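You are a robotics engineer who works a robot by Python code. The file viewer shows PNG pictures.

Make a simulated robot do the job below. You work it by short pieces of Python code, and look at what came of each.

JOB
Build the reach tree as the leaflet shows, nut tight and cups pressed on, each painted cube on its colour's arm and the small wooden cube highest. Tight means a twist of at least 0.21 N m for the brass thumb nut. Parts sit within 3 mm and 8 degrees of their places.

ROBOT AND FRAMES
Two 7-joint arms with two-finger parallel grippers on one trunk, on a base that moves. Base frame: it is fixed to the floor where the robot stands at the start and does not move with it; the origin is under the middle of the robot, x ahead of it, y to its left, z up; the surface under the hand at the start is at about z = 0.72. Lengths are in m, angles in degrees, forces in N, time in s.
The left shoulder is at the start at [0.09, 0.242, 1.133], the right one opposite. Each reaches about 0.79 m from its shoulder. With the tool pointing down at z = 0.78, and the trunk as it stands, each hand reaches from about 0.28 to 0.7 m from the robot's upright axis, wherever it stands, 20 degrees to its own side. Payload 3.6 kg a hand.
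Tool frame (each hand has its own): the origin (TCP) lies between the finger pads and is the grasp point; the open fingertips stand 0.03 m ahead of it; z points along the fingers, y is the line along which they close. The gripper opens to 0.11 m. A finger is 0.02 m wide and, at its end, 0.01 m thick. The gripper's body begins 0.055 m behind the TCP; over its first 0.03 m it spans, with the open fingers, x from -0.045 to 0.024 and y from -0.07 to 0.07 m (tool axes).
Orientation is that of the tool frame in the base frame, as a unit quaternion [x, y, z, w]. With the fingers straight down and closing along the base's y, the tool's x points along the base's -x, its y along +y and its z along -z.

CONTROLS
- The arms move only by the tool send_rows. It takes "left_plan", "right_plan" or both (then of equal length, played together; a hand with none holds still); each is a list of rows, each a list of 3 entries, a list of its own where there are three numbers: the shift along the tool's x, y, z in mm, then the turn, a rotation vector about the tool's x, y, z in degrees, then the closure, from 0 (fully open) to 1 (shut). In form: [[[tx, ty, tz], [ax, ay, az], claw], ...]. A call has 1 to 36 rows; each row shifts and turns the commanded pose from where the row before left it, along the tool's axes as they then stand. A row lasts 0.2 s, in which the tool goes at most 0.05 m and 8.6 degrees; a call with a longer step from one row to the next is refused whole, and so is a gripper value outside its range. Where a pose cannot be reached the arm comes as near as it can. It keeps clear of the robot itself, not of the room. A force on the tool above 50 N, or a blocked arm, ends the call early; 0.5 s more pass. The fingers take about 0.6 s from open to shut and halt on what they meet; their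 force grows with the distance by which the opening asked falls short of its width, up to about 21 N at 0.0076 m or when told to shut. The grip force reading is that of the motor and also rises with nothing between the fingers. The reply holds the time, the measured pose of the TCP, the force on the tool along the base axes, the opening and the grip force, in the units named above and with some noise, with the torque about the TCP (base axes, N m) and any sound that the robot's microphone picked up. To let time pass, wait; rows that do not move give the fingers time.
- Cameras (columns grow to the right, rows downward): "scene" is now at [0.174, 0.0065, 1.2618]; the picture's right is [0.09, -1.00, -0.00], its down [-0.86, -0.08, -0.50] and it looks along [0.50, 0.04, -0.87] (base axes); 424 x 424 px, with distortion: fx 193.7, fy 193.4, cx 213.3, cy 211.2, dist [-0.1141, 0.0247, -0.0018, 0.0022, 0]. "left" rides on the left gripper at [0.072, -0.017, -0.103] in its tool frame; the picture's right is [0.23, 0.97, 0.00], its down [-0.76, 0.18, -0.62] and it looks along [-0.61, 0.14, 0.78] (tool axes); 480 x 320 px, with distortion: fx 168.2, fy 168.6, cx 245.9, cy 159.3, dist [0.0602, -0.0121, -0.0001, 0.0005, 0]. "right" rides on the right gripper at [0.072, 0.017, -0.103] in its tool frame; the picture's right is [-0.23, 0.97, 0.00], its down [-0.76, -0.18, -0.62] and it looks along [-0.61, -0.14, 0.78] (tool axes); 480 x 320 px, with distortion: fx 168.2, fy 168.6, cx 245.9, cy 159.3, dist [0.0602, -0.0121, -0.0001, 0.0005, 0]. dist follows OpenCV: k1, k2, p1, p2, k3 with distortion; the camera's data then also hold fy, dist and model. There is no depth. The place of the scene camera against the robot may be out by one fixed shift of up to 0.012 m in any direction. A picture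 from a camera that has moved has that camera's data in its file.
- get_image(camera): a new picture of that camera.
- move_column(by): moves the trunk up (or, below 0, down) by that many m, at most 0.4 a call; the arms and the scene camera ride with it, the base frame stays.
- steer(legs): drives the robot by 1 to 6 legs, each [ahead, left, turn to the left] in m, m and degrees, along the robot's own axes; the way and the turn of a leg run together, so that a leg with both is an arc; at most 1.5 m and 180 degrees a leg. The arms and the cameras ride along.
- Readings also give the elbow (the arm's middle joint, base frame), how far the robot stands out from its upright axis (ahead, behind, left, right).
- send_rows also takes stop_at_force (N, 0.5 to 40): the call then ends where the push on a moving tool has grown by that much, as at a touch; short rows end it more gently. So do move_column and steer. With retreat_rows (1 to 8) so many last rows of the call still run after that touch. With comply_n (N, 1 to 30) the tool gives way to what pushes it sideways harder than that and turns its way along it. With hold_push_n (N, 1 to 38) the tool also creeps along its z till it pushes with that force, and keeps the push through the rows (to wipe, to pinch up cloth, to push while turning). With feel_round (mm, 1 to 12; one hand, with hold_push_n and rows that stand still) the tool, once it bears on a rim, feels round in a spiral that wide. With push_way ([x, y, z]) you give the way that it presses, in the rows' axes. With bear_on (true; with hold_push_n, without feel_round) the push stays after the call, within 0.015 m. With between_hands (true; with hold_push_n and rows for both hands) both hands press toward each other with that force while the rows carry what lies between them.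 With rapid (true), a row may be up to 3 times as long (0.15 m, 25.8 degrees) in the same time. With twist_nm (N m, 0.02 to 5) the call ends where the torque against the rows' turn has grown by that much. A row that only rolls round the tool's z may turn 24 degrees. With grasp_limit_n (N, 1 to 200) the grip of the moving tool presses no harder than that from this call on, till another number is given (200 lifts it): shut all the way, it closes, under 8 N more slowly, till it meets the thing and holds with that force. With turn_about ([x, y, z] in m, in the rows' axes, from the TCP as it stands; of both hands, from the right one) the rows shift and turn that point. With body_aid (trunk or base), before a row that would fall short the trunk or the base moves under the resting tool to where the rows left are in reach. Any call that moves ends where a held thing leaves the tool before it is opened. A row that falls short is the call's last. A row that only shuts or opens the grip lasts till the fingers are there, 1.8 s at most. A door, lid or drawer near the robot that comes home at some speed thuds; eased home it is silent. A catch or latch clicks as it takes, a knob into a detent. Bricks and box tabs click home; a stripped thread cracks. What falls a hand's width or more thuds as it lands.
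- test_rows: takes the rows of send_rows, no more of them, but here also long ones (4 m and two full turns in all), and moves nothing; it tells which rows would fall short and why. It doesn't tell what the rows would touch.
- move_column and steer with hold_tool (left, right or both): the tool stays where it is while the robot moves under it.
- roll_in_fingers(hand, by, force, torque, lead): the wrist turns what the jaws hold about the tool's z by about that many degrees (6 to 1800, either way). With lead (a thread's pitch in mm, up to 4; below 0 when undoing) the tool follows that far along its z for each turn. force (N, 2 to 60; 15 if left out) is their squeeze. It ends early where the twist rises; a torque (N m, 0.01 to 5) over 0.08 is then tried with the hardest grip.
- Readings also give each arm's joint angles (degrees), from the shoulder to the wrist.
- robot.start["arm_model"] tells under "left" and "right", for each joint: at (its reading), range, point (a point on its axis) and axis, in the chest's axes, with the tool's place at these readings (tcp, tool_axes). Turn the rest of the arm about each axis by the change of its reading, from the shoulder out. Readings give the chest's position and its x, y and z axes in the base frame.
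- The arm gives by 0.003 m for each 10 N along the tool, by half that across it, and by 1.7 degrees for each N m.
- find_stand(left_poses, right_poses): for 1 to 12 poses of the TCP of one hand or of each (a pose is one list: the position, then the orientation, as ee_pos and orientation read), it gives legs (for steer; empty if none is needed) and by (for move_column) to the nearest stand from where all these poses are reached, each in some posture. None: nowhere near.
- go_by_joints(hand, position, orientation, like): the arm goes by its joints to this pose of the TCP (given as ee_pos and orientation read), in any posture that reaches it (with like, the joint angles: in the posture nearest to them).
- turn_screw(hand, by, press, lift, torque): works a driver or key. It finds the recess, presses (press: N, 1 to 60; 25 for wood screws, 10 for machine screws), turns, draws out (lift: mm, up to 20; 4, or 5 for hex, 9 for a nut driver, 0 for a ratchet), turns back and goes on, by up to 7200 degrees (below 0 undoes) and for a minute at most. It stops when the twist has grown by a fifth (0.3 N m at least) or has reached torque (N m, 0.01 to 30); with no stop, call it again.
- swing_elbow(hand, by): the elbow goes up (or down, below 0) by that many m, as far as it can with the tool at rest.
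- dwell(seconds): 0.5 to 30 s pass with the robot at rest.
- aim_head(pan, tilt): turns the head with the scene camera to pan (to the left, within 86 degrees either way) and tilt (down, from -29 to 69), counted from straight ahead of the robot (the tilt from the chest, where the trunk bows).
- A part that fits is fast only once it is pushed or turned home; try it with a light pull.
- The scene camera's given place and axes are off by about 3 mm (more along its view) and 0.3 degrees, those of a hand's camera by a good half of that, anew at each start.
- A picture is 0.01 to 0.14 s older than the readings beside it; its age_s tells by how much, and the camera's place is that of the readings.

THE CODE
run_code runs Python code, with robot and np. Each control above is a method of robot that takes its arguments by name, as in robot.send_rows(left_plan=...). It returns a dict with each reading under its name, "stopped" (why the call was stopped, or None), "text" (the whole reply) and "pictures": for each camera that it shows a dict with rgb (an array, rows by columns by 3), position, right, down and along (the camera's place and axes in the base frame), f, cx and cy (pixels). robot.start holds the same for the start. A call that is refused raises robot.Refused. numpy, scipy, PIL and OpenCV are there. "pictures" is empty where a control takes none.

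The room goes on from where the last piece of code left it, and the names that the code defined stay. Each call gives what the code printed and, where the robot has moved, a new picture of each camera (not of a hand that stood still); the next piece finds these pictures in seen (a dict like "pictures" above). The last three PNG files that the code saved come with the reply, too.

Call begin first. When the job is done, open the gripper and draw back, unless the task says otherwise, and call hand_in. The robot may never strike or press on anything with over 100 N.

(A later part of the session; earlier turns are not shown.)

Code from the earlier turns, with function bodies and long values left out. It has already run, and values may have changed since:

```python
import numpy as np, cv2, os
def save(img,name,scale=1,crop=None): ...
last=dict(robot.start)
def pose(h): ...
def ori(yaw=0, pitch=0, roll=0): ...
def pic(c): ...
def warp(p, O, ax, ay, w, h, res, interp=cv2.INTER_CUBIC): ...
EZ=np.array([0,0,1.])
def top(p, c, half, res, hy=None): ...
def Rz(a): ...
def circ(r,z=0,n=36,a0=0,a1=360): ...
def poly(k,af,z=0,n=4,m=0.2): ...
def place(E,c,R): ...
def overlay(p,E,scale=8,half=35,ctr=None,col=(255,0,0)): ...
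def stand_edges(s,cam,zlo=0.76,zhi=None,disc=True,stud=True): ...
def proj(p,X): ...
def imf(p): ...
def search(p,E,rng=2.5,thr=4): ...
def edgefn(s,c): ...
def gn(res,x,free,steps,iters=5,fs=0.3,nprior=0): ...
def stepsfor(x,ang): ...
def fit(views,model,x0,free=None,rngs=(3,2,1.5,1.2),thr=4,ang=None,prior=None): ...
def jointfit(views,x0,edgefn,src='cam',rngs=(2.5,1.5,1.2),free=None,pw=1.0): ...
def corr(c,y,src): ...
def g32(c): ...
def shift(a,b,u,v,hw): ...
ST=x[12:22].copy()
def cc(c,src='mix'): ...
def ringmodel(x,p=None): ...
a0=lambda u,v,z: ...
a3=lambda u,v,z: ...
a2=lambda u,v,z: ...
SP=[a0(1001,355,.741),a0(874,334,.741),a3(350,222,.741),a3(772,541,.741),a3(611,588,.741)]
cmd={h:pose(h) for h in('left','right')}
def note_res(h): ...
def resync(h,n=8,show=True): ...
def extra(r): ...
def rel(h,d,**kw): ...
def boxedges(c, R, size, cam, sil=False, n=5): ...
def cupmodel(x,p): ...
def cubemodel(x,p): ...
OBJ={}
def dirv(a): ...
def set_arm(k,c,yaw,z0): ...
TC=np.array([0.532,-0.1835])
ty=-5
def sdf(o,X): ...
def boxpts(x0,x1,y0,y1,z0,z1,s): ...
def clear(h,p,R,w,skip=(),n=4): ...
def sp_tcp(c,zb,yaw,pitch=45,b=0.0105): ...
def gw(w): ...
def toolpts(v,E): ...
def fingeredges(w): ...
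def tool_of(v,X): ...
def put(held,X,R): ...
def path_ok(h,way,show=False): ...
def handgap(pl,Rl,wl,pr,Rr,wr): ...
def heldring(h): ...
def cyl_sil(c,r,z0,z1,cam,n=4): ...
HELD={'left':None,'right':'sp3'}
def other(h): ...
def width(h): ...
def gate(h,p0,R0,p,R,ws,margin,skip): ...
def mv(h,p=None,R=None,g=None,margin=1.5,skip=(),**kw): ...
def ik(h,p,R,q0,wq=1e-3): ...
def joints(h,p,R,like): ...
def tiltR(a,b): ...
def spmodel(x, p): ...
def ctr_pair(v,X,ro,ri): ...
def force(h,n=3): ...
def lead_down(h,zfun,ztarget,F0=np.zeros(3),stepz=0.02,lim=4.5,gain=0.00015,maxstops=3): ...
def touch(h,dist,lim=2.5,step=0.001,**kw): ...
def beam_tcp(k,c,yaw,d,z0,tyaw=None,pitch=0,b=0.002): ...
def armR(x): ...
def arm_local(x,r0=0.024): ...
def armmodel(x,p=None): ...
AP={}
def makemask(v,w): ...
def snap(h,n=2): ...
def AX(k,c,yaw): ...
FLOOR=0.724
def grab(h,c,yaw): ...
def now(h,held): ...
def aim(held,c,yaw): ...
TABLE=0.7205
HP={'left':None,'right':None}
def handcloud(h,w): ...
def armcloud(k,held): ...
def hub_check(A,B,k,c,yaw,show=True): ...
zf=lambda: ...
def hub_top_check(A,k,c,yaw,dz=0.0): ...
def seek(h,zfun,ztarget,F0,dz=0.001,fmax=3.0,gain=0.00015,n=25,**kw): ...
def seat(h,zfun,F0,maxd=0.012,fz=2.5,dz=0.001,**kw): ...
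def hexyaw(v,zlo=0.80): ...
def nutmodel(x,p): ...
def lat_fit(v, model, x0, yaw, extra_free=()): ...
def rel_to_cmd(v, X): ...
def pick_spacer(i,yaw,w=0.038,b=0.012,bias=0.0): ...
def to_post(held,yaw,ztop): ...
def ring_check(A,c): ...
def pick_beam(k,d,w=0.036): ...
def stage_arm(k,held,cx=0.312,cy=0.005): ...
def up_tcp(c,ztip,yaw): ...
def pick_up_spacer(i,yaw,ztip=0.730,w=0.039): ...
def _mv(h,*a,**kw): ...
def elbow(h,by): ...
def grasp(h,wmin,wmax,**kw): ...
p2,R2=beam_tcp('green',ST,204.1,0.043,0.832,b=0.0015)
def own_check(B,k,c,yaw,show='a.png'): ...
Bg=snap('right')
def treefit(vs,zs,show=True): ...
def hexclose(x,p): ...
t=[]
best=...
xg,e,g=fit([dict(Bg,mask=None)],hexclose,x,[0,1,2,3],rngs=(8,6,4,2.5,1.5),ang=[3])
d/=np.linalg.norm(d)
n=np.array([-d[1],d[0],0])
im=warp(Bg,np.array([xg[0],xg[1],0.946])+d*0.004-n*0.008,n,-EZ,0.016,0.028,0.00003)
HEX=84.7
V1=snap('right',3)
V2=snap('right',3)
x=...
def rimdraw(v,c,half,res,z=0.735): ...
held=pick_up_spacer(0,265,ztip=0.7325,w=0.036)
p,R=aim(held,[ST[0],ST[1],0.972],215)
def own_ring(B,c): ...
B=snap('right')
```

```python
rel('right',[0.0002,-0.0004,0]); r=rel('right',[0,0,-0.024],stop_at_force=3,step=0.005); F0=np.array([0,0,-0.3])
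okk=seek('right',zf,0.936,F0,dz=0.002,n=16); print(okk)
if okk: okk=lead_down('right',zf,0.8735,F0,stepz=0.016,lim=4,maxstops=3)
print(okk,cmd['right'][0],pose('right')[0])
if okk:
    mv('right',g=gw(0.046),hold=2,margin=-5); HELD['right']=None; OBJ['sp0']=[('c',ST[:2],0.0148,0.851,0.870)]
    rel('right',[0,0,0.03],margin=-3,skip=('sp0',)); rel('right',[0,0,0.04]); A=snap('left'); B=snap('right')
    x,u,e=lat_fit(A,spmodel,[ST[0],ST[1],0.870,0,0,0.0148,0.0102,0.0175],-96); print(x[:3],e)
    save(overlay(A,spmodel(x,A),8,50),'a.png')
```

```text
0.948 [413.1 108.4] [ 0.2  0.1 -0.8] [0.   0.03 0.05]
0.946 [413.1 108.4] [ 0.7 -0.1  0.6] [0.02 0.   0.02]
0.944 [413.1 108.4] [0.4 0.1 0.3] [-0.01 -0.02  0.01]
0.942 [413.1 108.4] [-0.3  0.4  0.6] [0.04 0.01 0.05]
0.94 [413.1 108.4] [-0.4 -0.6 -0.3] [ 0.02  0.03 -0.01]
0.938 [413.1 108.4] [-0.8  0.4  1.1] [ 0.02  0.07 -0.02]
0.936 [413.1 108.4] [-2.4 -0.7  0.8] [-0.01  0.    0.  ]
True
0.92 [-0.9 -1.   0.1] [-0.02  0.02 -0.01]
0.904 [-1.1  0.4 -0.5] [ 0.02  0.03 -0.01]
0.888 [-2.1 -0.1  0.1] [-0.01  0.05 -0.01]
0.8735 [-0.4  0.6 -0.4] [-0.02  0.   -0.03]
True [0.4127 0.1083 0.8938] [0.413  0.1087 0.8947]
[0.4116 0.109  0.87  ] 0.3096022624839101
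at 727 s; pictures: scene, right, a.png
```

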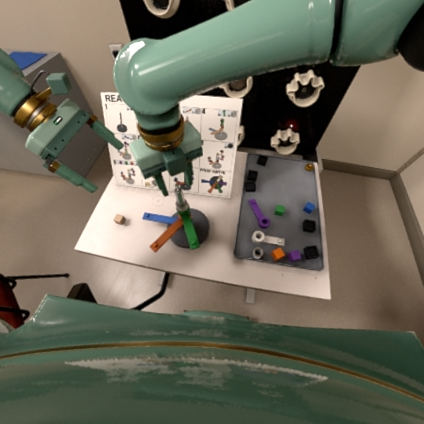

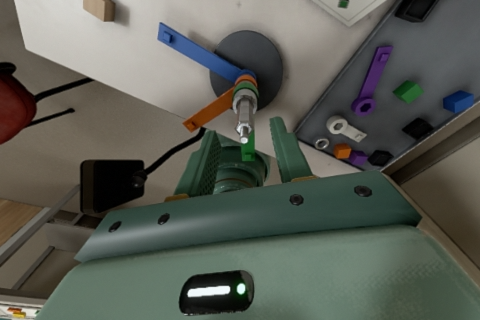

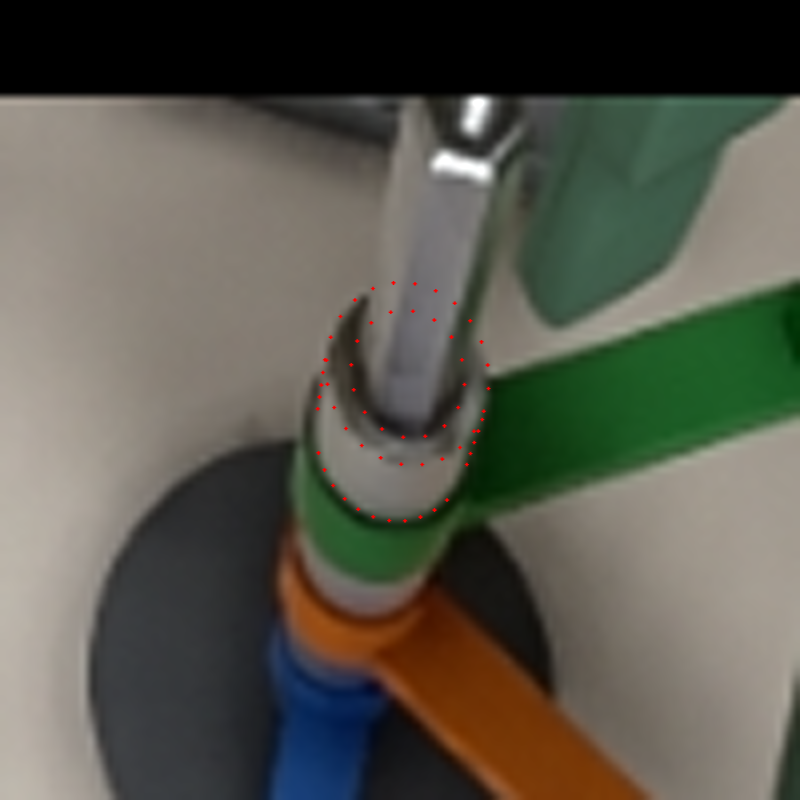

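```python
rel('right',[0,0,0.03]); mv('right',[0.44,-0.10,0.98],ori(130,0)); mv('right',[0.475,-0.12,0.88],ori(24.7,0)); print(last['right_joint angles'])
held=pick_beam('purple',0.033,w=0.033); assert held and 0.019<last['right_gripper_width']<0.023
os.replace('a.png','b.png'); HP['right']=armcloud('purple',held)
mv('right',[0.45,-0.13,0.90]); mv('right',[0.44,-0.12,0.95],ori(145,0)); p,R=aim(held,[ST[0],ST[1],0.970],HEX+180); mv('right',[0.42,-0.08,p[2]],R); mv('right',p,R); resync('right',4); mv('right',p,R,hold=1)
print(last['right_joint angles'],path_ok('right',[(p-[0,0,0.085],R)],True))
def own_check(B,k,c,yaw,show='a.png'):
    xa,e1,g=fit([B],armmodel,AX(k,c,yaw),[0,1,2,3],ang=[3,4,5])
    sA,e3,g=fit([B],lambda s,p:stand_edges(s,p['position'],zhi=0.80,stud=False)[:48],ST,[0,1],rngs=(2,1.5))
    xs,e2,g=fit([B],lambda x,p:place(circ(x[3],0,14),x[:3],0),[sA[0],sA[1],0.9435,0.0031],[0,1],rngs=(3,2,1.5),ang=[])
    print('hub',xa[:4],round(e1,2),'stud-hub',np.round((xs[:2]-xa[:2])*1000,1),round(e2,2),'disc-hub',np.round((sA[:2]-xa[:2])*1000,1),round(e3,2))
    save(overlay(B,np.vstack([armmodel(xa),place(circ(xs[3],0,14),xs[:3],0),stand_edges(sA,B['position'])[:48]]),10,50,ctr=c),show); return xa,sA,xs
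B=snap('right'); c,yaw,tl=now('right',held); xa,sA,xs=own_check(B,'purple',c,yaw)
```

```text
[119.2, 24.3, -126.4, 105.1, 119.3, -69.0, 67.0]
resync right 4 [ 0.3  0.  -0.7] [ 0.09 -0.03 -0.05]
purple [ 0.447  -0.1214  0.744  24.5055] 0.20352492985031204
[(12.8, 'fing', 'cube_green'), (22.8, 'fing', 'rim')]
right t 738.7 p [ 0.4763 -0.107   0.7569] yaw/tilt [24.6  0.1 -0. ] F [-0.2, -0.3, 1.0] T [0.05, 0.01, -0.02] w 0.0212 gf 20.9 stop None
   err [-0.8  0.8  1.4] [ 0.  -0.1  0.1]
resync right 4 [ 1.4  0.3 -0.2] [ 0.02  0.12 -0.09]
[100.8, 0.0, -83.4, 94.1, 130.3, -118.9, -130.5] True
hub [  0.4139   0.1083   0.9685 -96.0849] 0.19 stud-hub [-0.8  0.6] 0.17 disc-hub [-1.  -0.1] 0.09
at 751 s; pictures: scene, right, b.png, a.png
```

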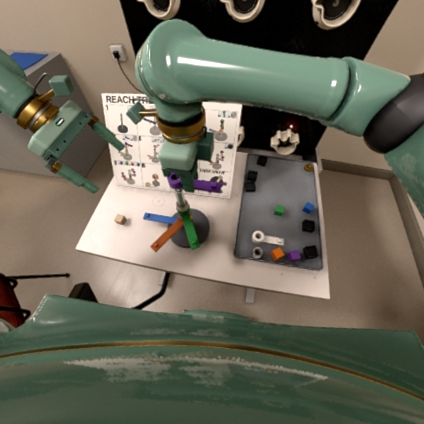

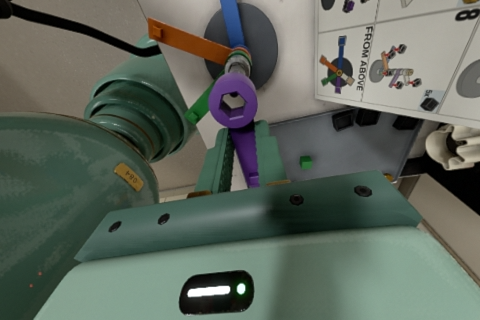

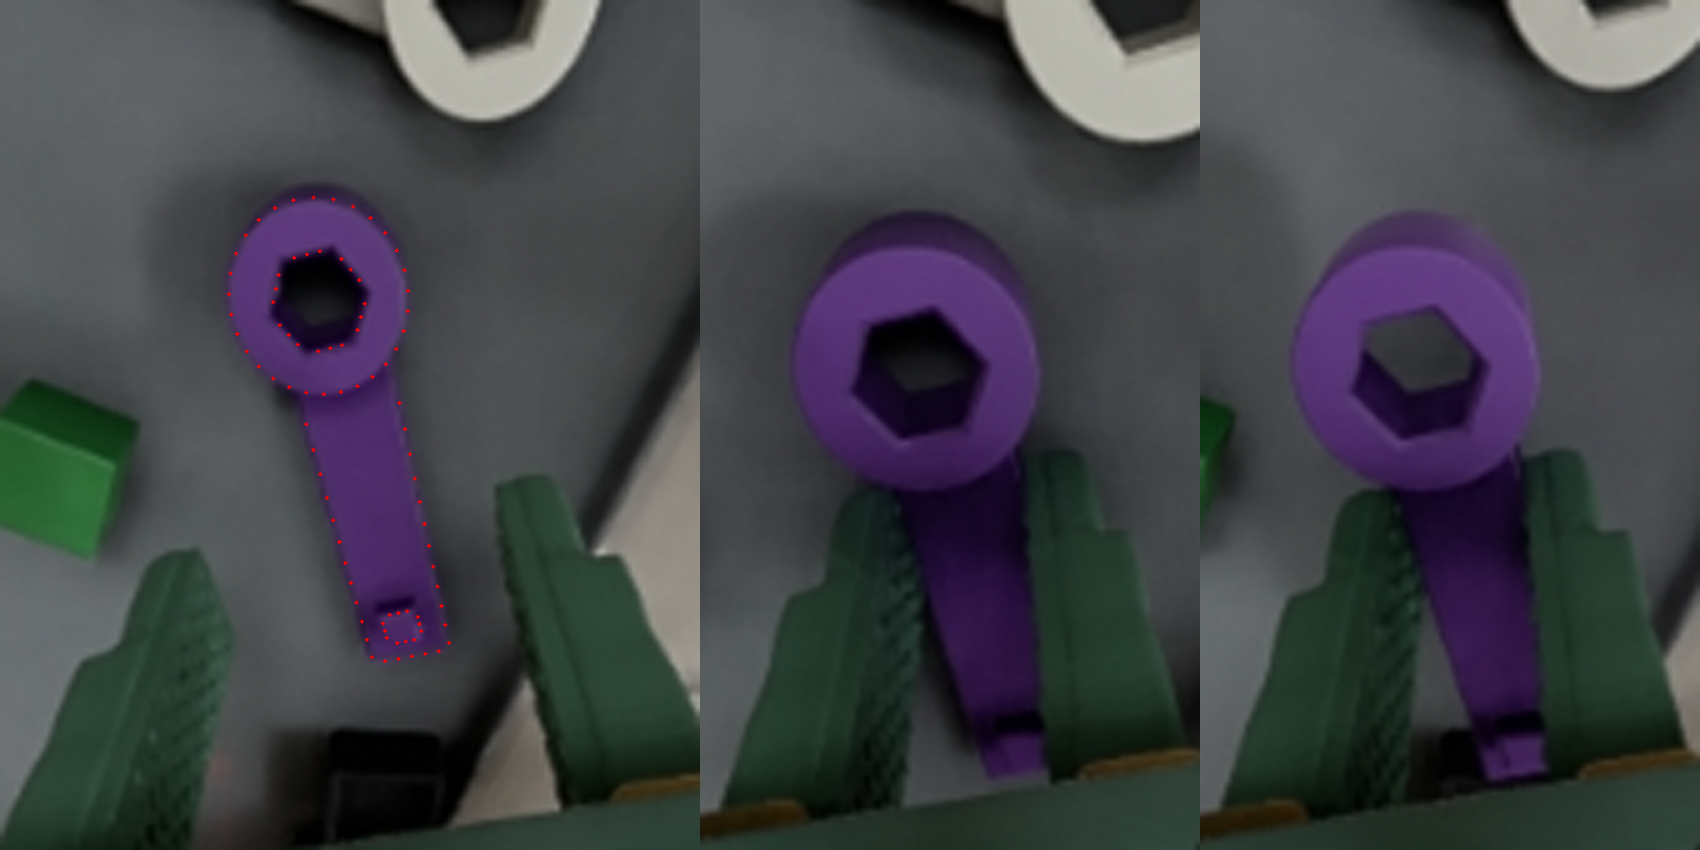

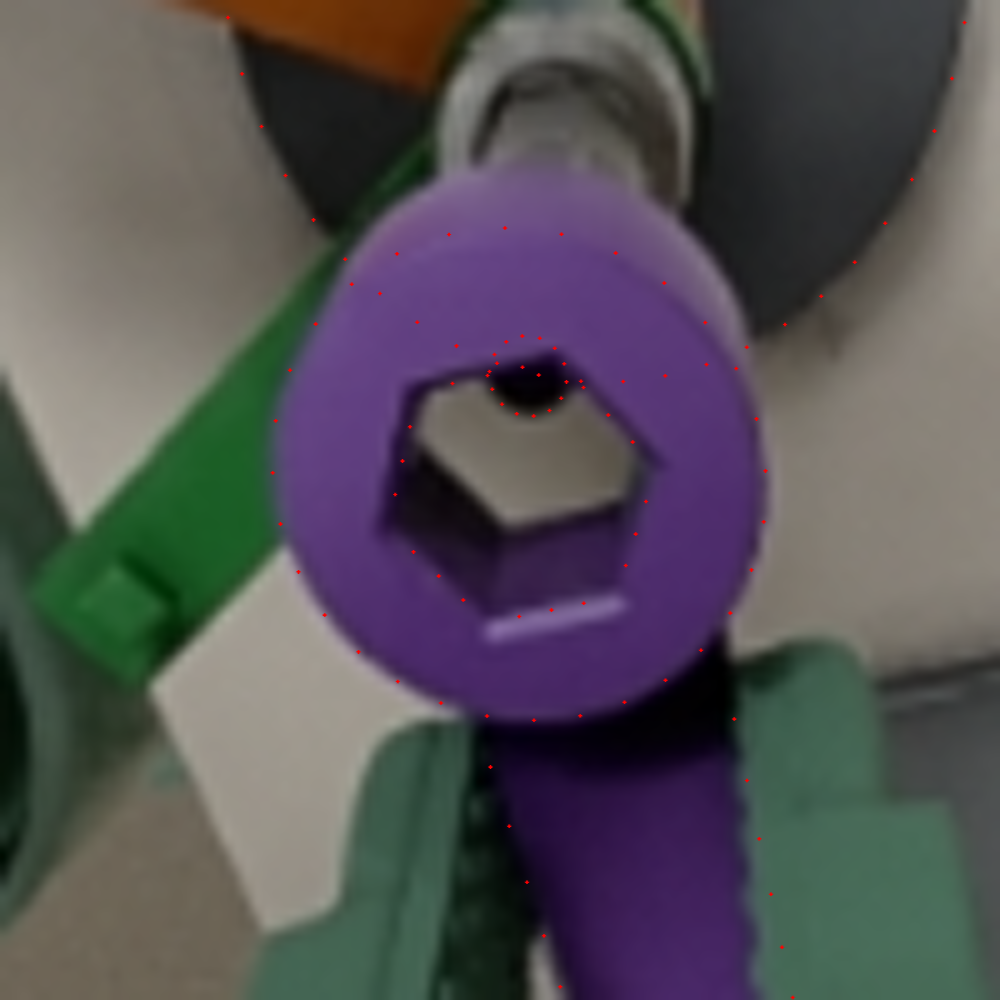

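```python
rel('right',[-0.0009,0.0001,0]); r=rel('right',[0,0,-0.021],stop_at_force=2.5,step=0.005); assert not r['stopped']
F0=np.array([0.0,0.0,-0.5])
okk=seek('right',zf,0.934,F0,dz=0.0012,fmax=2.2,n=30); print(okk)
if okk: okk=lead_down('right',zf,0.895,F0,stepz=0.010,lim=4,maxstops=5)
if okk: okk=seat('right',zf,F0,fz=1.8,maxd=0.008)
print(okk)
if okk:
    mv('right',g=gw(0.036),hold=2,margin=-5,skip=('purple',)); HELD['right']=None; HP['right']=None
    set_arm('purple',ST,HEX+180,0.870)
    rel('right',dirv(HEX+180)*0.004,margin=-1); rel('right',[0,0,0.07],margin=-1); B=snap('right'); A=snap('left')
    T,E=treefit([A,B],[0.7745,0.813,0.8512,0.890])
    save(np.hstack([overlay(A,E,5,80,ctr=[0.4,0.14,0.8]),overlay(B,E,4,100,ctr=[0.40,0.08,0.8])]),'a.png')
```

```text
0.949 [409.   76.1] [ 0.4  0.3 -0.6] [ 0.02  0.01 -0.02]
0.9478 [409.   76.1] [0.1 0.2 0.4] [0.03 0.   0.  ]
0.9466 [409.   76.1] [-0.6  0.5  0.8] [0.02 0.02 0.  ]
0.9454 [409.   76.1] [-0.4 -0.5  1.1] [-0.03 -0.02 -0.05]
0.9452 [409.   76.1] [-1.  -0.5 -0.2] [-0.04  0.02 -0.01]
0.944 [408.8  76. ] [ 0.  -0.4  1.4] [ 0.   -0.03  0.02]
0.9438 [408.8  76. ] [ 0.7 -0.3  1.4] [ 0.01 -0.01 -0.03]
0.9436 [408.8  76. ] [1.7 0.4 2.1] [ 0.   -0.01 -0.03]
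0.9434 [409.1  76. ] [ 0.2 -0.9  0.9] [ 0.    0.03 -0.03]
0.9422 [409.1  75.9] [ 1.  -1.5  4. ] [ 0.07 -0.06 -0.05]
0.9422 [409.3  75.7] [ 0.8 -1.1  3.9] [ 0.03 -0.1  -0.06]
0.9422 [409.4  75.5] [2.1 1.6 3.3] [ 0.17 -0.1  -0.04]
0.9422 [409.7  75.8] [2.4 2.3 4. ] [ 0.18 -0.11 -0.03]
0.9422 [410.   76.1] [ 0.3 -1.2  1.1] [ 0.   -0.02 -0.05]
0.942 [410.1  75.9] [ 0.1 -0.4  0.5] [ 0.   -0.03  0.  ]
0.9408 [410.1  75.9] [ 0.3  0.1 -0.9] [ 0.01 -0.01  0.01]
0.9396 [410.1  75.9] [-0.3 -1.1  0.7] [-0.03 -0.02 -0.01]
0.9384 [410.   75.8] [ 1.3 -0.3  1.6] [ 0.03 -0.06 -0.05]
0.9382 [410.2  75.7] [ 1.8 -0.7  0.2] [ 0.04 -0.04 -0.04]
0.937 [410.5  75.6] [1.8 2.2 1.4] [ 0.13 -0.07 -0.08]
0.9368 [410.8  75.9] [1.6 1.2 0.9] [ 0.05 -0.05 -0.05]
0.9356 [411.   76.1] [1.1 0.6 0.4] [ 0.01 -0.04 -0.03]
0.9344 [411.2  76.2] [ 0.2 -1.2 -0.5] [-0.03  0.   -0.01]
0.934 [411.2  76. ] [-1.3  1.7  0.4] [ 0.08  0.02 -0.01]
True
0.924 [-2.1  0.6 -0.4] [-0.01  0.06  0.02]
0.914 [ 1.  -0.4  0.1] [ 0.02 -0.01 -0.06]
0.904 [ 1.9 -0.5  0.4] [-0.01 -0.02 -0.05]
0.895 [-0.2 -0.3  0.1] [-0.05  0.06  0.02]
0.894 [1.4 0.3 0.3] | 0.893 [ 1.4 -0.8  0. ] | 0.892 [-0.5  1.9  0.6] | 0.891 [ 0.3 -0.5  0.2] | 0.89 [0.  0.6 1.2] | 0.889 [ 0.3 -0.9  3.5] | 
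True
blue [0.4129 0.1088 0.7745] yaw-nom 0.95 sag 2.91 0.2 0.6
orange [0.4129 0.1088 0.813 ] yaw-nom 1.43 sag 2.28 0.41 0.96
green [0.4129 0.1088 0.8512] yaw-nom 1.36 sag 0.55 0.41 0.95
purple [0.4131 0.1073 0.8893] yaw-nom 0.61 sag 1.72 0.31 0.69
at 799 s; pictures: scene, right, a.png
```

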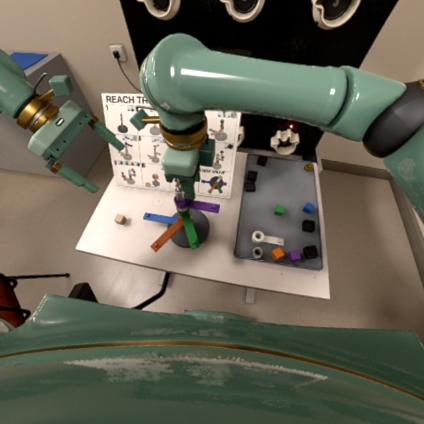

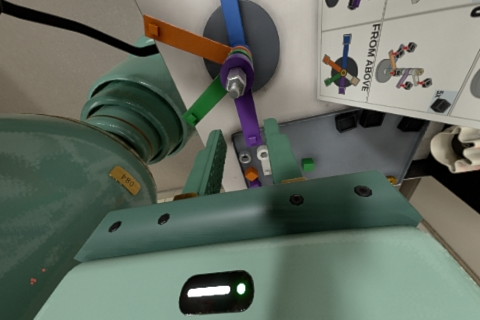

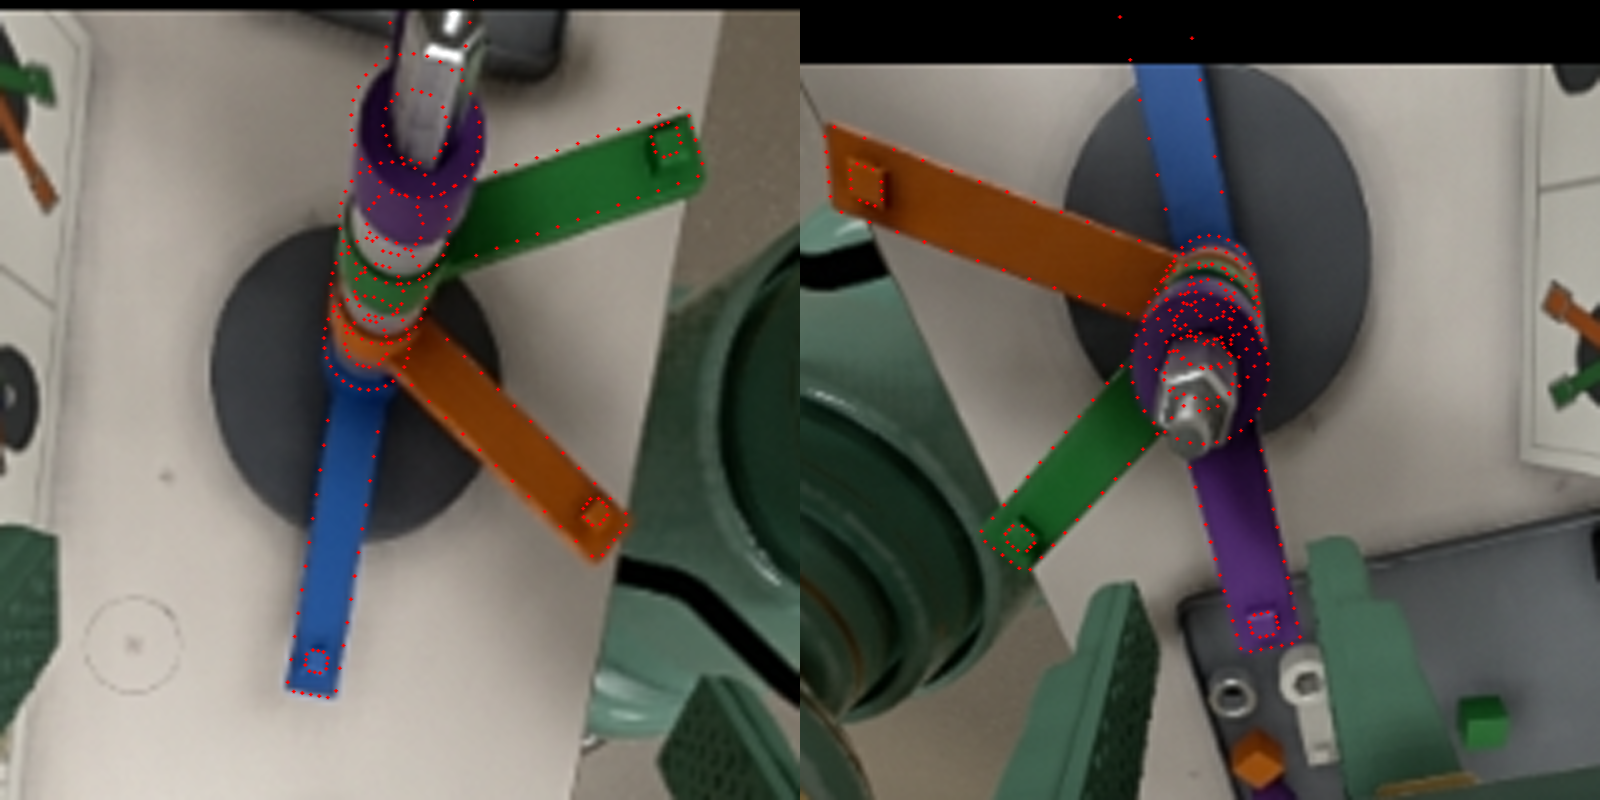

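```python
rel('right',[0,0,0.025]); mv('right',[0.37,-0.09,0.99],ori(180,0)); mv('right',[0.35,-0.10,0.85],ori(175,0))
held=pick_up_spacer(1,175,ztip=0.7315,w=0.037); assert held and 0.026<last['right_gripper_width']<0.031
os.replace('a.png','b.png')
rel('right',[0,0,0.19]); p,R=aim(held,[ST[0],ST[1],0.972],175); mv('right',p-[0,0.08,0],R); mv('right',p,R); resync('right',4); mv('right',p,R,hold=1)
r=rel('right',[0,0,-0.024],stop_at_force=3,step=0.005)
B=snap('right'); own_ring(B,now('right',held)[0])
```

```text
[(4.5, 'fing', 'cube_orange'), (6.4, 'fing', 'rim'), (23.5, 'fing', 'white')]
right t 804.9 p [ 0.3475 -0.1039  0.7992] yaw/tilt [175.1  -0.1   0.1] F [-0.3, 0.1, -0.9] T [-0.01, 0.02, 0.03] w 0.047 gf 0.0 stop None
   err [-2.3 -2.3  2.7] [-0.1 -0.1  0.1]
resync right 3 [-1.5 -1.8  0.6] [-0.15  0.04  0.09]
[ 0.3501 -0.102 ] [ 0.3495 -0.102   0.7407] 0.23211584918459288
right t 808.7 p [ 0.3499 -0.0994  0.7637] yaw/tilt [175.    0.   -0.2] F [-0.1, -0.1, 0.1] T [-0.03, -0.02, 0.0] w 0.0279 gf 21.1 stop None
   err [0.1 2.6 2.2] [ 0.2 -0.  -0. ]
right t 813.6 p [0.415  0.0319 0.9929] yaw/tilt [175.   -0.1  -0.1] F [-0.1, 0.0, -0.2] T [-0.01, 0.01, 0.01] w 0.0279 gf 20.9 stop None
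   err [2.1 3.1 1.6] [ 0.1 -0.1 -0. ]
resync right 4 [0.4 2.5 1. ] [ 0.26 -0.04 -0.04]
ring [0.4133 0.1078 0.948 ] 0.24 stud-ring [-0.3  0.7] 0.13 disc-ring [-0.7  0.7] 0.13 post-ring [-0.5  0.8] 0.37
at 817 s; pictures: scene, right, b.png, a.png
```

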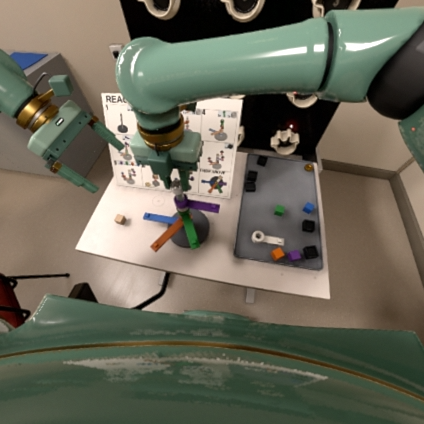

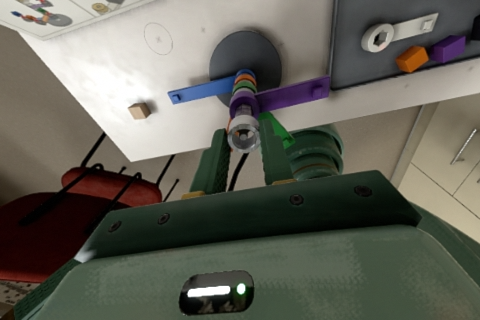

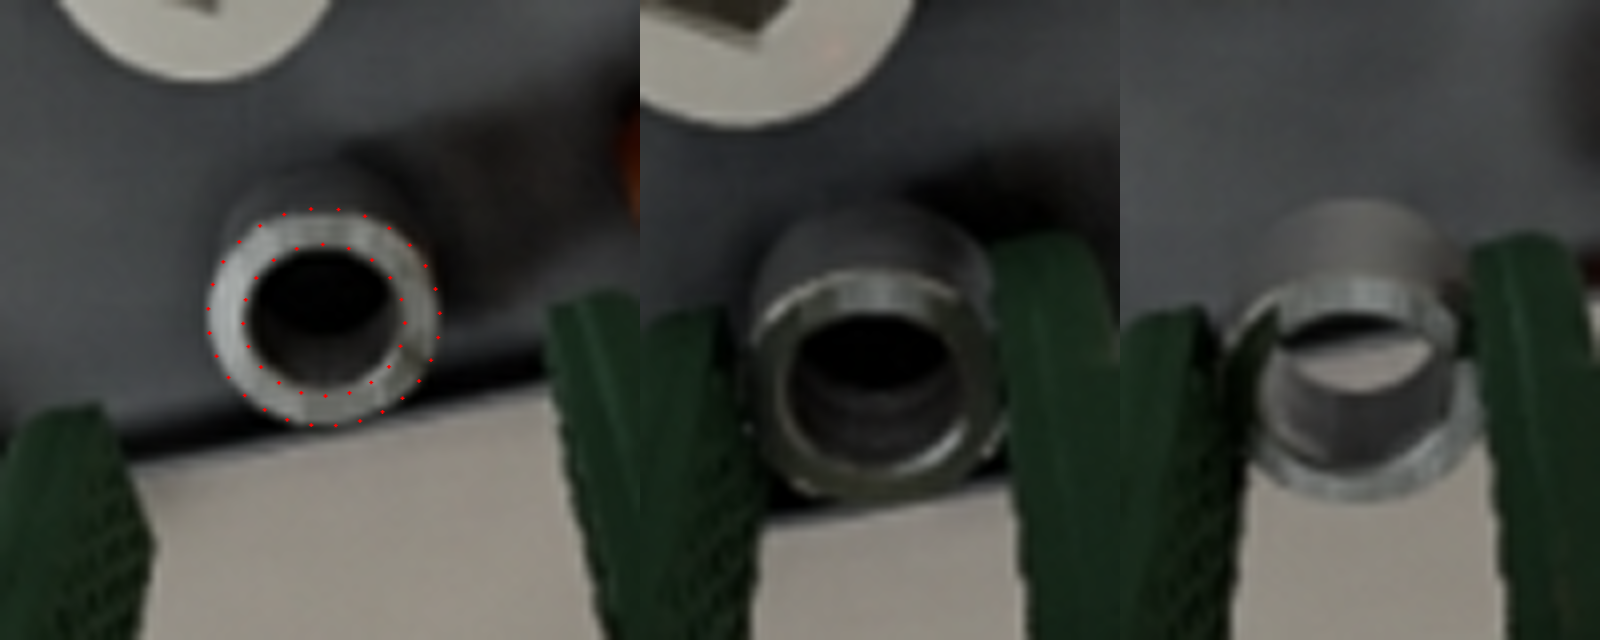

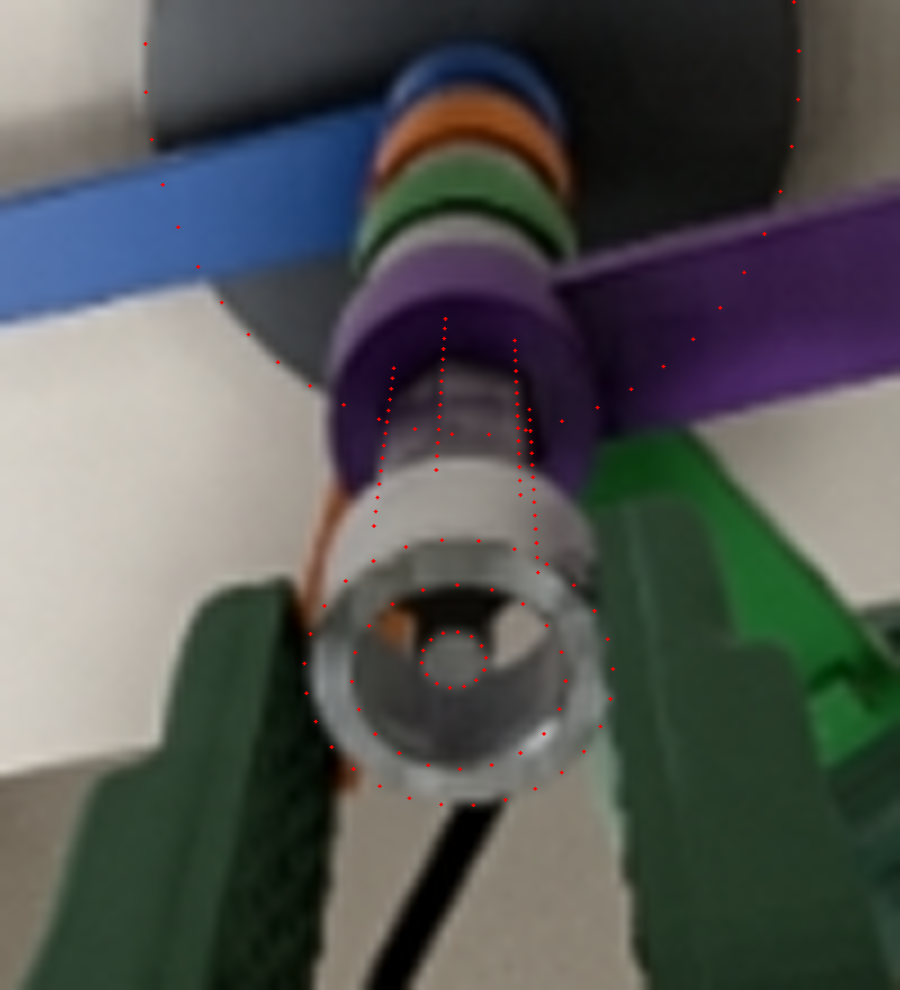

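```python
rel('right',[-0.0004,0.0006,0]); F0=np.array([0,0,-0.3])
okk=seek('right',zf,0.936,F0,dz=0.002,n=16); print(okk)
if okk: okk=lead_down('right',zf,0.913,F0,stepz=0.012,lim=4,maxstops=3)
if okk: okk=seat('right',zf,F0,fz=2.0,maxd=0.009)
assert okk
mv('right',g=gw(0.046),hold=2,margin=-5); HELD['right']=None; OBJ['sp1']=[('c',ST[:2],0.0148,0.890,0.9085)]
rel('right',[0,0,0.03],margin=-3,skip=('sp1',)); rel('right',[0,0,0.045]); B=snap('right'); save(B,'c.png',6,(150,20,350,170))
mv('right',[0.40,-0.11,0.99],ori(120,0)); mv('right',[0.40,-0.135,0.90],ori(10,0)); mv('right',[0.395,-0.135,0.88],ori(-95.7,0)); print(last['right_joint angles'])
p2,R2=beam_tcp('white',ST,HEX+240,0.033,0.9085,b=0.0015)
print(path_ok('right',[(p2+[0,-0.15,0.06],R2),(p2+[0,0,0.06],R2),(p2,R2)],True))
```

```text
0.948 [412.5 109.4] [0.6 0.4 0.5] [ 0.   -0.01  0.03]
0.946 [412.5 109.4] [-0.2  0.   0.2] [ 0.01  0.   -0.03]
0.944 [412.5 109.4] [-0.5 -0.2  0.4] [ 0.03 -0.04  0.  ]
0.942 [412.5 109.4] [ 1.7 -0.4  2.1] [-0.02 -0.1   0.  ]
0.9418 [412.8 109.4] [1.6 0.1 2. ] [ 0.01 -0.07 -0.03]
0.9416 [413.  109.4] [ 0.1 -0.9  1.7] [-0.04  0.03  0.01]
0.9414 [413.  109.2] [-0.6 -2.3  1.5] [-0.07  0.02  0.03]
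0.9412 [412.9 108.9] [ 1.3 -0.3  0.7] [ 0.   -0.06 -0.02]
0.9392 [413.1 108.9] [-0.2 -0.3  0.6] [ 0.    0.01 -0.02]
0.9372 [413.1 108.9] [-0.4 -0.2  0.2] [ 0.02  0.01 -0.02]
0.936 [413.1 108.9] [-1.4  0.6 -0.9] [ 0.03  0.09 -0.01]
True
0.924 [-0.1  0.5  0.8] [-0.02  0.    0.02]
0.913 [ 0.  -0.5 -0.3] [0.01 0.   0.01]
0.912 [-0.6  0.1 -0.2] | 0.911 [ 0.6  1.3 -0.1] | 0.91 [1.  0.5 0.7] | 0.909 [2.3 2.9 1.2] | 0.908 [-0.6 -0.9  1.4] | 0.907 [-1.5 -1.   6.4] | 
Traceback (most recent call last):
  File "code95", line 9, in <module>
    mv('right',[0.40,-0.11,0.99],ori(120,0)); mv('right',[0.40,-0.135,0.90],ori(10,0)); mv('right',[0.395,-0.135,0.88],ori(-95.7,0)); print(last['right_joint angles'])
                                                                                        ~~^^^^^^^^^^^^^^^^^^^^^^^^^^^^^^^^^^^^^^^^^^
  File "code37", line 24, in mv
    return _mv(h,p,R,g,**kw)
  File "code79", line 5, in _mv
    r=__mv(h,*a,**kw)
  File "code44", line 8, in _mv
    if 'every row' not in t['text']: raise RuntimeError(t['text'])
                                     ^^^^^^^^^^^^^^^^^^^^^^^^^^^^^
RuntimeError: right hand would fall short: row 13, 14 (row 13: joint 3, 7 at its end (1 is at the shoulder); short by 0.003 m and 8.0 degrees; another posture of the arm reaches the last pose; with body_aid the robot looks for a place from which the rows are in reach)
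at 849 s; pictures: scene, right, c.png
```

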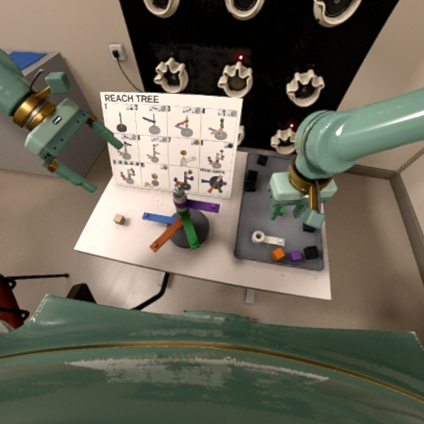

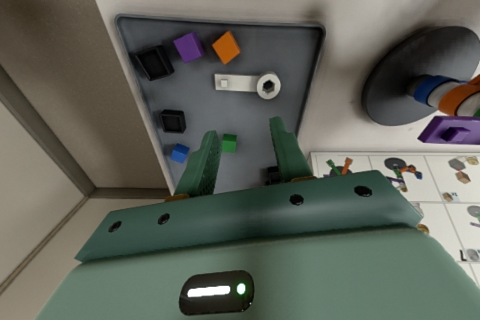

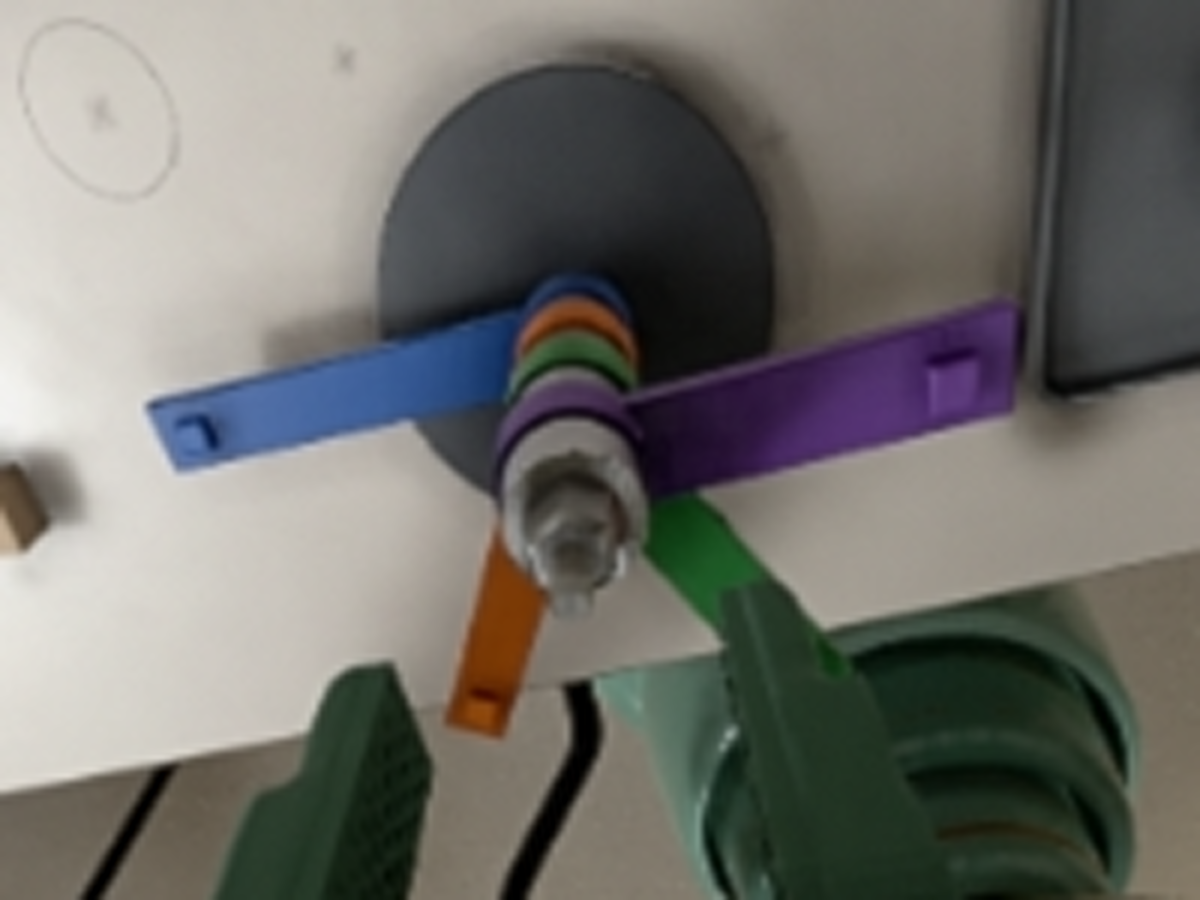

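```python
x0=AX('white',[*AP['white'][:2],0.744],AP['white'][3]); tyaw=x0[3]+180
p,R=up_tcp(x0,FLOOR+0.004,tyaw); mv('right',p+[0,0,0.1],R,g=gw(0.055)); mv('right',p+[0,0,0.045],R); resync('right',3); v=snap('right'); print(last['right_joint angles'])
x,e,g=fit([v],armmodel,x0,[0,1,3],ang=[3,4,5]); X=rel_to_cmd(v,x); print(x[:4],X,e); x[:2]=(x[:2]+X[:2])/2
p,R=up_tcp(x,FLOOR+0.004,x[3]+180); print(clear('right',p,R,0.046,('white','floor','table'),2))
mv('right',p+[0,0,0.022],R,g=gw(0.046),skip=('white',)); r=mv('right',p,R,skip=('white',),stop_at_force=3,step=0.004); assert not r['stopped']
grasp('right',0.031,0.036); HELD['right']='white'; held=grab('right',x,x[3]); HP['right']=armcloud('white',held); v2=snap('right')
rel('right',[0,0,0.04],margin=-3); v3=snap('right')
save(np.hstack([overlay(v,armmodel(x),5,(50,85))]+[cv2.resize(q['rgb'][0:170,190:290],None,fx=5,fy=5,interpolation=cv2.INTER_CUBIC) for q in(v2,v3)]),'b.png')
rel('right',[0,0,0.19]); p,R=aim(held,[ST[0],ST[1],0.972],HEX+240); mv('right',p-[0,0.1,0],R); mv('right',p,R); resync('right',4); mv('right',p,R,hold=1)
r=rel('right',[0,0,-0.0225],stop_at_force=2.5,step=0.005)
B=snap('right'); c,yaw,tl=now('right',held); xa,sA,xs=own_check(B,'white',c,yaw); print(yaw)
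```

```text
resync right 3 [-0.8 -0.7  0.4] [-0.14 -0.17  0.09]
[105.9, 25.4, -122.8, 117.2, 98.5, -71.6, 29.1]
[  0.3979  -0.1026   0.744  -95.9693] [ 0.3972 -0.1028  0.7431] 0.2048518007384702
[(25.5, 'fing', 'rim'), (31.3, 'fing', 'cube_orange')]
right t 856.5 p [ 0.3983 -0.1024  0.7584] yaw/tilt [83.7 -0.1 -0.1] F [0.6, -0.3, 0.4] T [0.02, 0.0, 0.02] w 0.0331 gf 20.7 stop None
   err [0.7 0.3 0.4] [-0.1 -0.1 -0.4]
resync right 4 [ 1.3 -0.2  0.8] [-0.09  0.12 -0.08]
hub [  0.4134   0.1081   0.9475 -35.3264] 0.25 stud-hub [-0.4  0.6] 0.06 disc-hub [-0.7  0.9] 0.24
-35.29999999999999
at 866 s; pictures: scene, right, b.png, a.png
```

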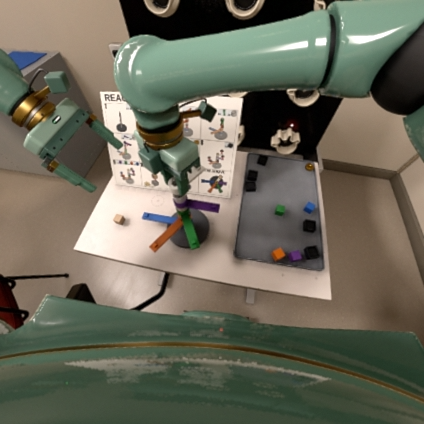

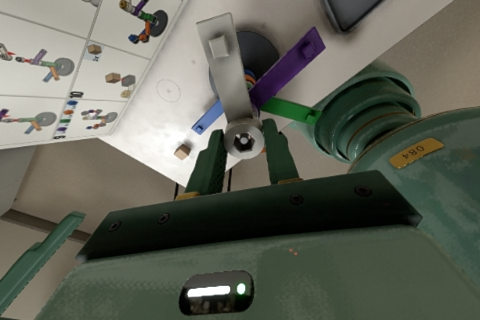

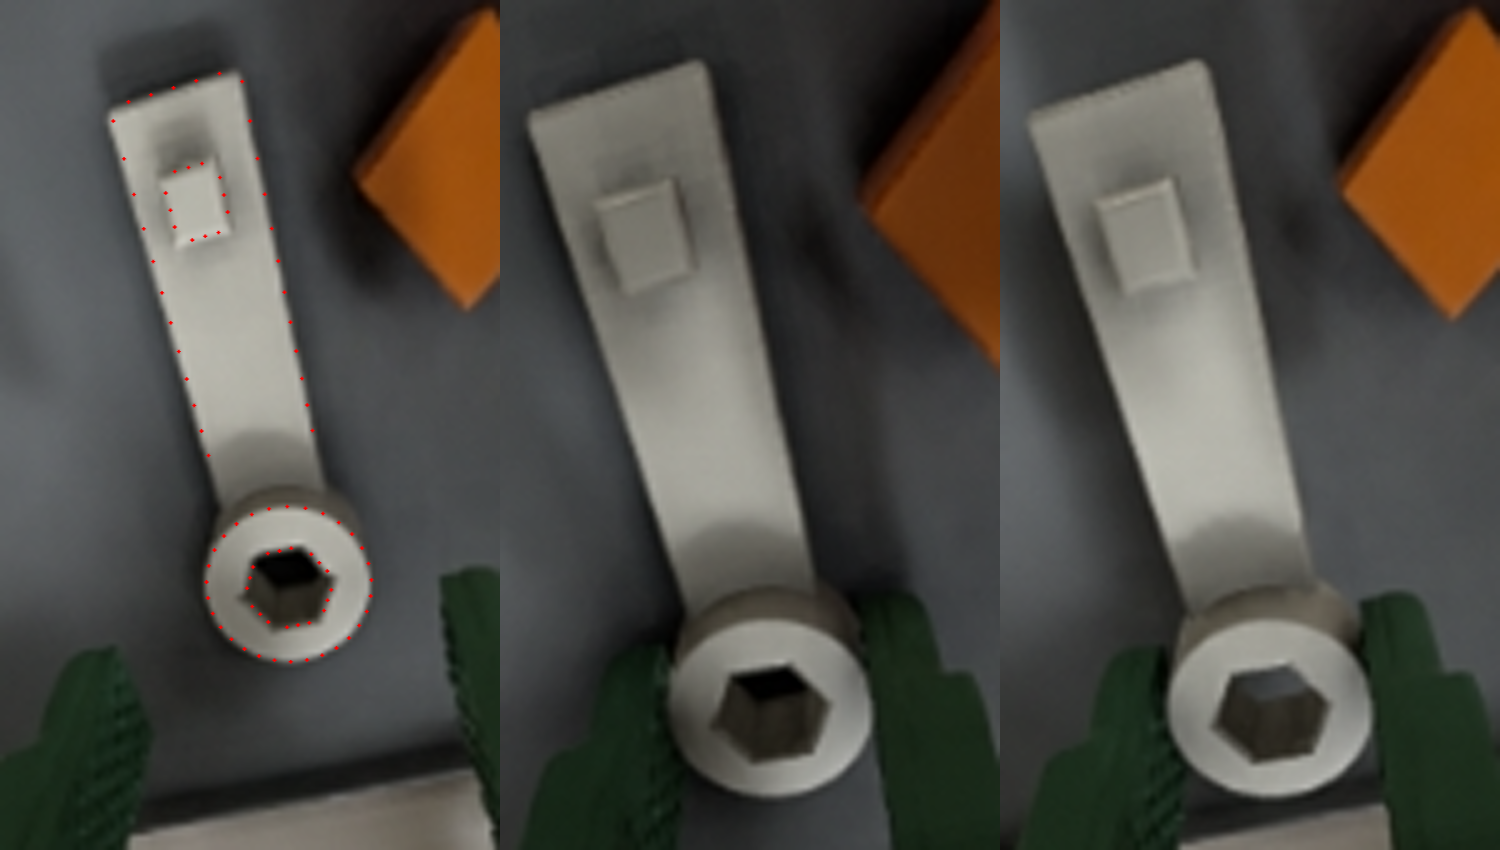

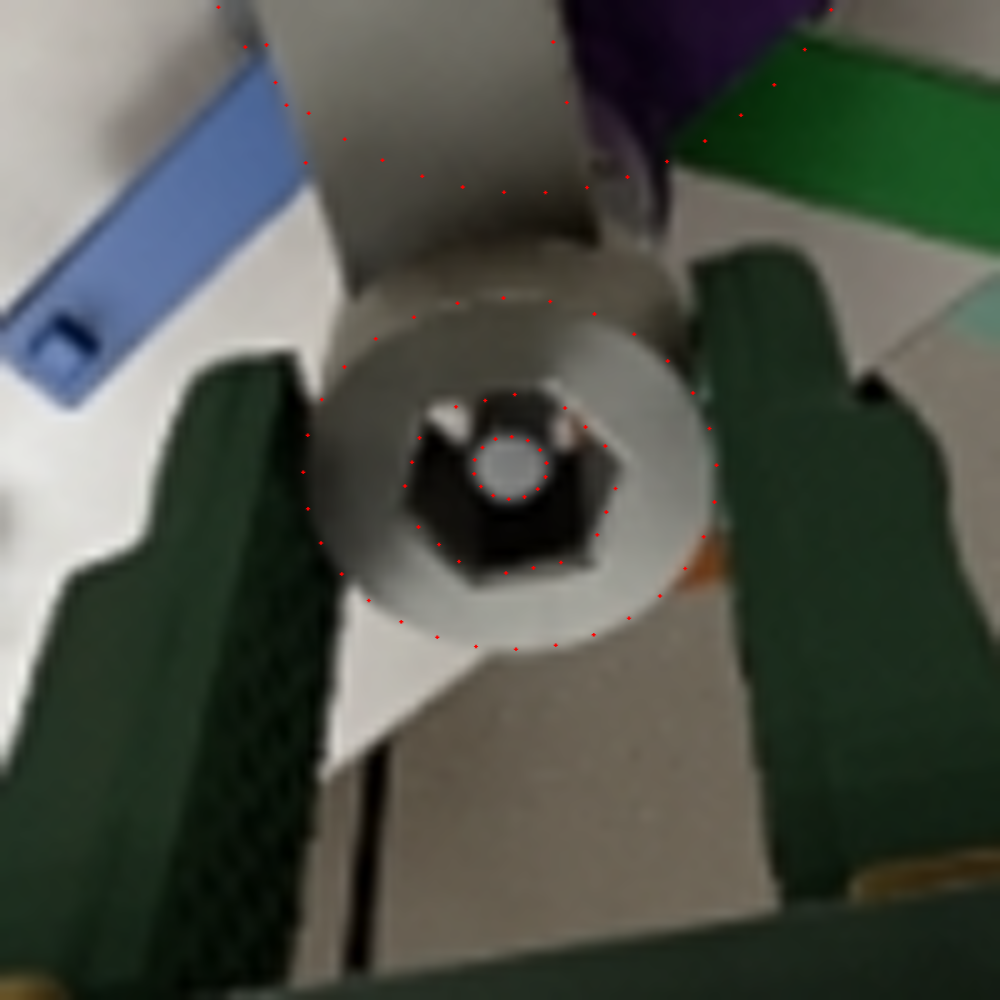

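```python
rel('right',[-0.0001,0.0002,0]); F0=np.array([0.0,0.0,-0.4])
okk=seek('right',zf,0.933,F0,dz=0.0012,fmax=2.5,n=30); print(okk)
if okk: okk=seat('right',zf,F0,fz=4,maxd=0.009)
assert okk
mv('right',g=gw(0.052),hold=2,margin=-5,skip=('white',)); HELD['right']=None; HP['right']=None
set_arm('white',ST,HEX+240,0.908)
rel('right',[0,0,0.06],margin=-1); B=snap('right')
mv('left',[0.42,0.27,1.0],ori(84,-50)); A=snap('left')
T,E=treefit([B],[0.7745,0.813,0.8512,0.8895,0.928])
save(np.hstack([overlay(A,E[:1],6,70,ctr=[0.41,0.11,0.87]),overlay(B,E,4,105,ctr=[0.42,0.1,0.85])]),'a.png')
```

```text
0.9495 [412.8 109. ] [1.2 0.2 0.4] [ 0.01  0.01 -0.03]
0.9483 [413.  109.1] [-0.4  0.  -0.7] [-0.02  0.01  0.  ]
0.9471 [413.  109.1] [-0.1 -0.3  0.2] [-0.01 -0.01  0.02]
0.9459 [413.  109.1] [-0.4 -0.1  0. ] [ 0.01  0.04 -0.01]
0.9447 [413.  109.1] [-0.8  0.2  0.4] [ 0.    0.02 -0.05]
0.9435 [413.  109.1] [-1.5 -1.1  1.8] [-0.03 -0.03  0.  ]
0.9433 [412.8 108.9] [ 0.9 -0.6  1.6] [-0.03  0.   -0.03]
0.9431 [412.9 108.8] [-1.4 -1.  -0.3] [-0.02  0.07 -0.01]
0.9419 [412.7 108.6] [-1.4 -1.2  0.7] [-0.06  0.05  0.05]
0.9407 [412.5 108.5] [0.3 1.5 0.3] [ 0.01 -0.01  0.  ]
0.9395 [412.5 108.7] [-1.6  0.4 -0.7] [0.01 0.02 0.  ]
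0.9383 [412.3 108.8] [-0.5 -0.2  0. ] [ 0.01  0.01 -0.01]
0.9371 [412.3 108.8] [2.  1.3 1.1] [ 0.06 -0.06  0.02]
0.9359 [412.6 108.9] [ 2.   0.6 -0.1] [ 0.   -0.04 -0.02]
0.9347 [412.9 109. ] [ 0.4 -0.1 -0.1] [ 0.    0.   -0.03]
0.9335 [412.9 109. ] [-2.2 -0.4  0.4] [ 0.    0.05 -0.03]
0.933 [412.6 109. ] [-1.4 -1.1 -0.3] [-0.04  0.07  0.  ]
True
0.932 [-1.8 -0.9  0.2] | 0.931 [-0.9 -0.9  1.1] | 0.93 [-0.8  1.7  2.1] | 0.929 [0.1 0.5 1.6] | 0.928 [1.4 0.9 3.6] | 0.927 [2.3 0.9 4.1] | 
blue [0.4129 0.1088 0.7745] yaw-nom -0.4 sag 0.45 0.37 0.9
orange [0.4129 0.1088 0.813 ] yaw-nom 0.64 sag 1.38 0.27 0.88
green [0.4129 0.1088 0.8512] yaw-nom 1.34 sag 0.76 0.21 0.88
purple [0.4129 0.1088 0.8895] yaw-nom 0.9 sag -0.18 0.17 1.0
white [0.4136 0.1083 0.9278] yaw-nom 0.47 sag 1.53 0.18 0.98
at 898 s; pictures: scene, right, left, a.png
```

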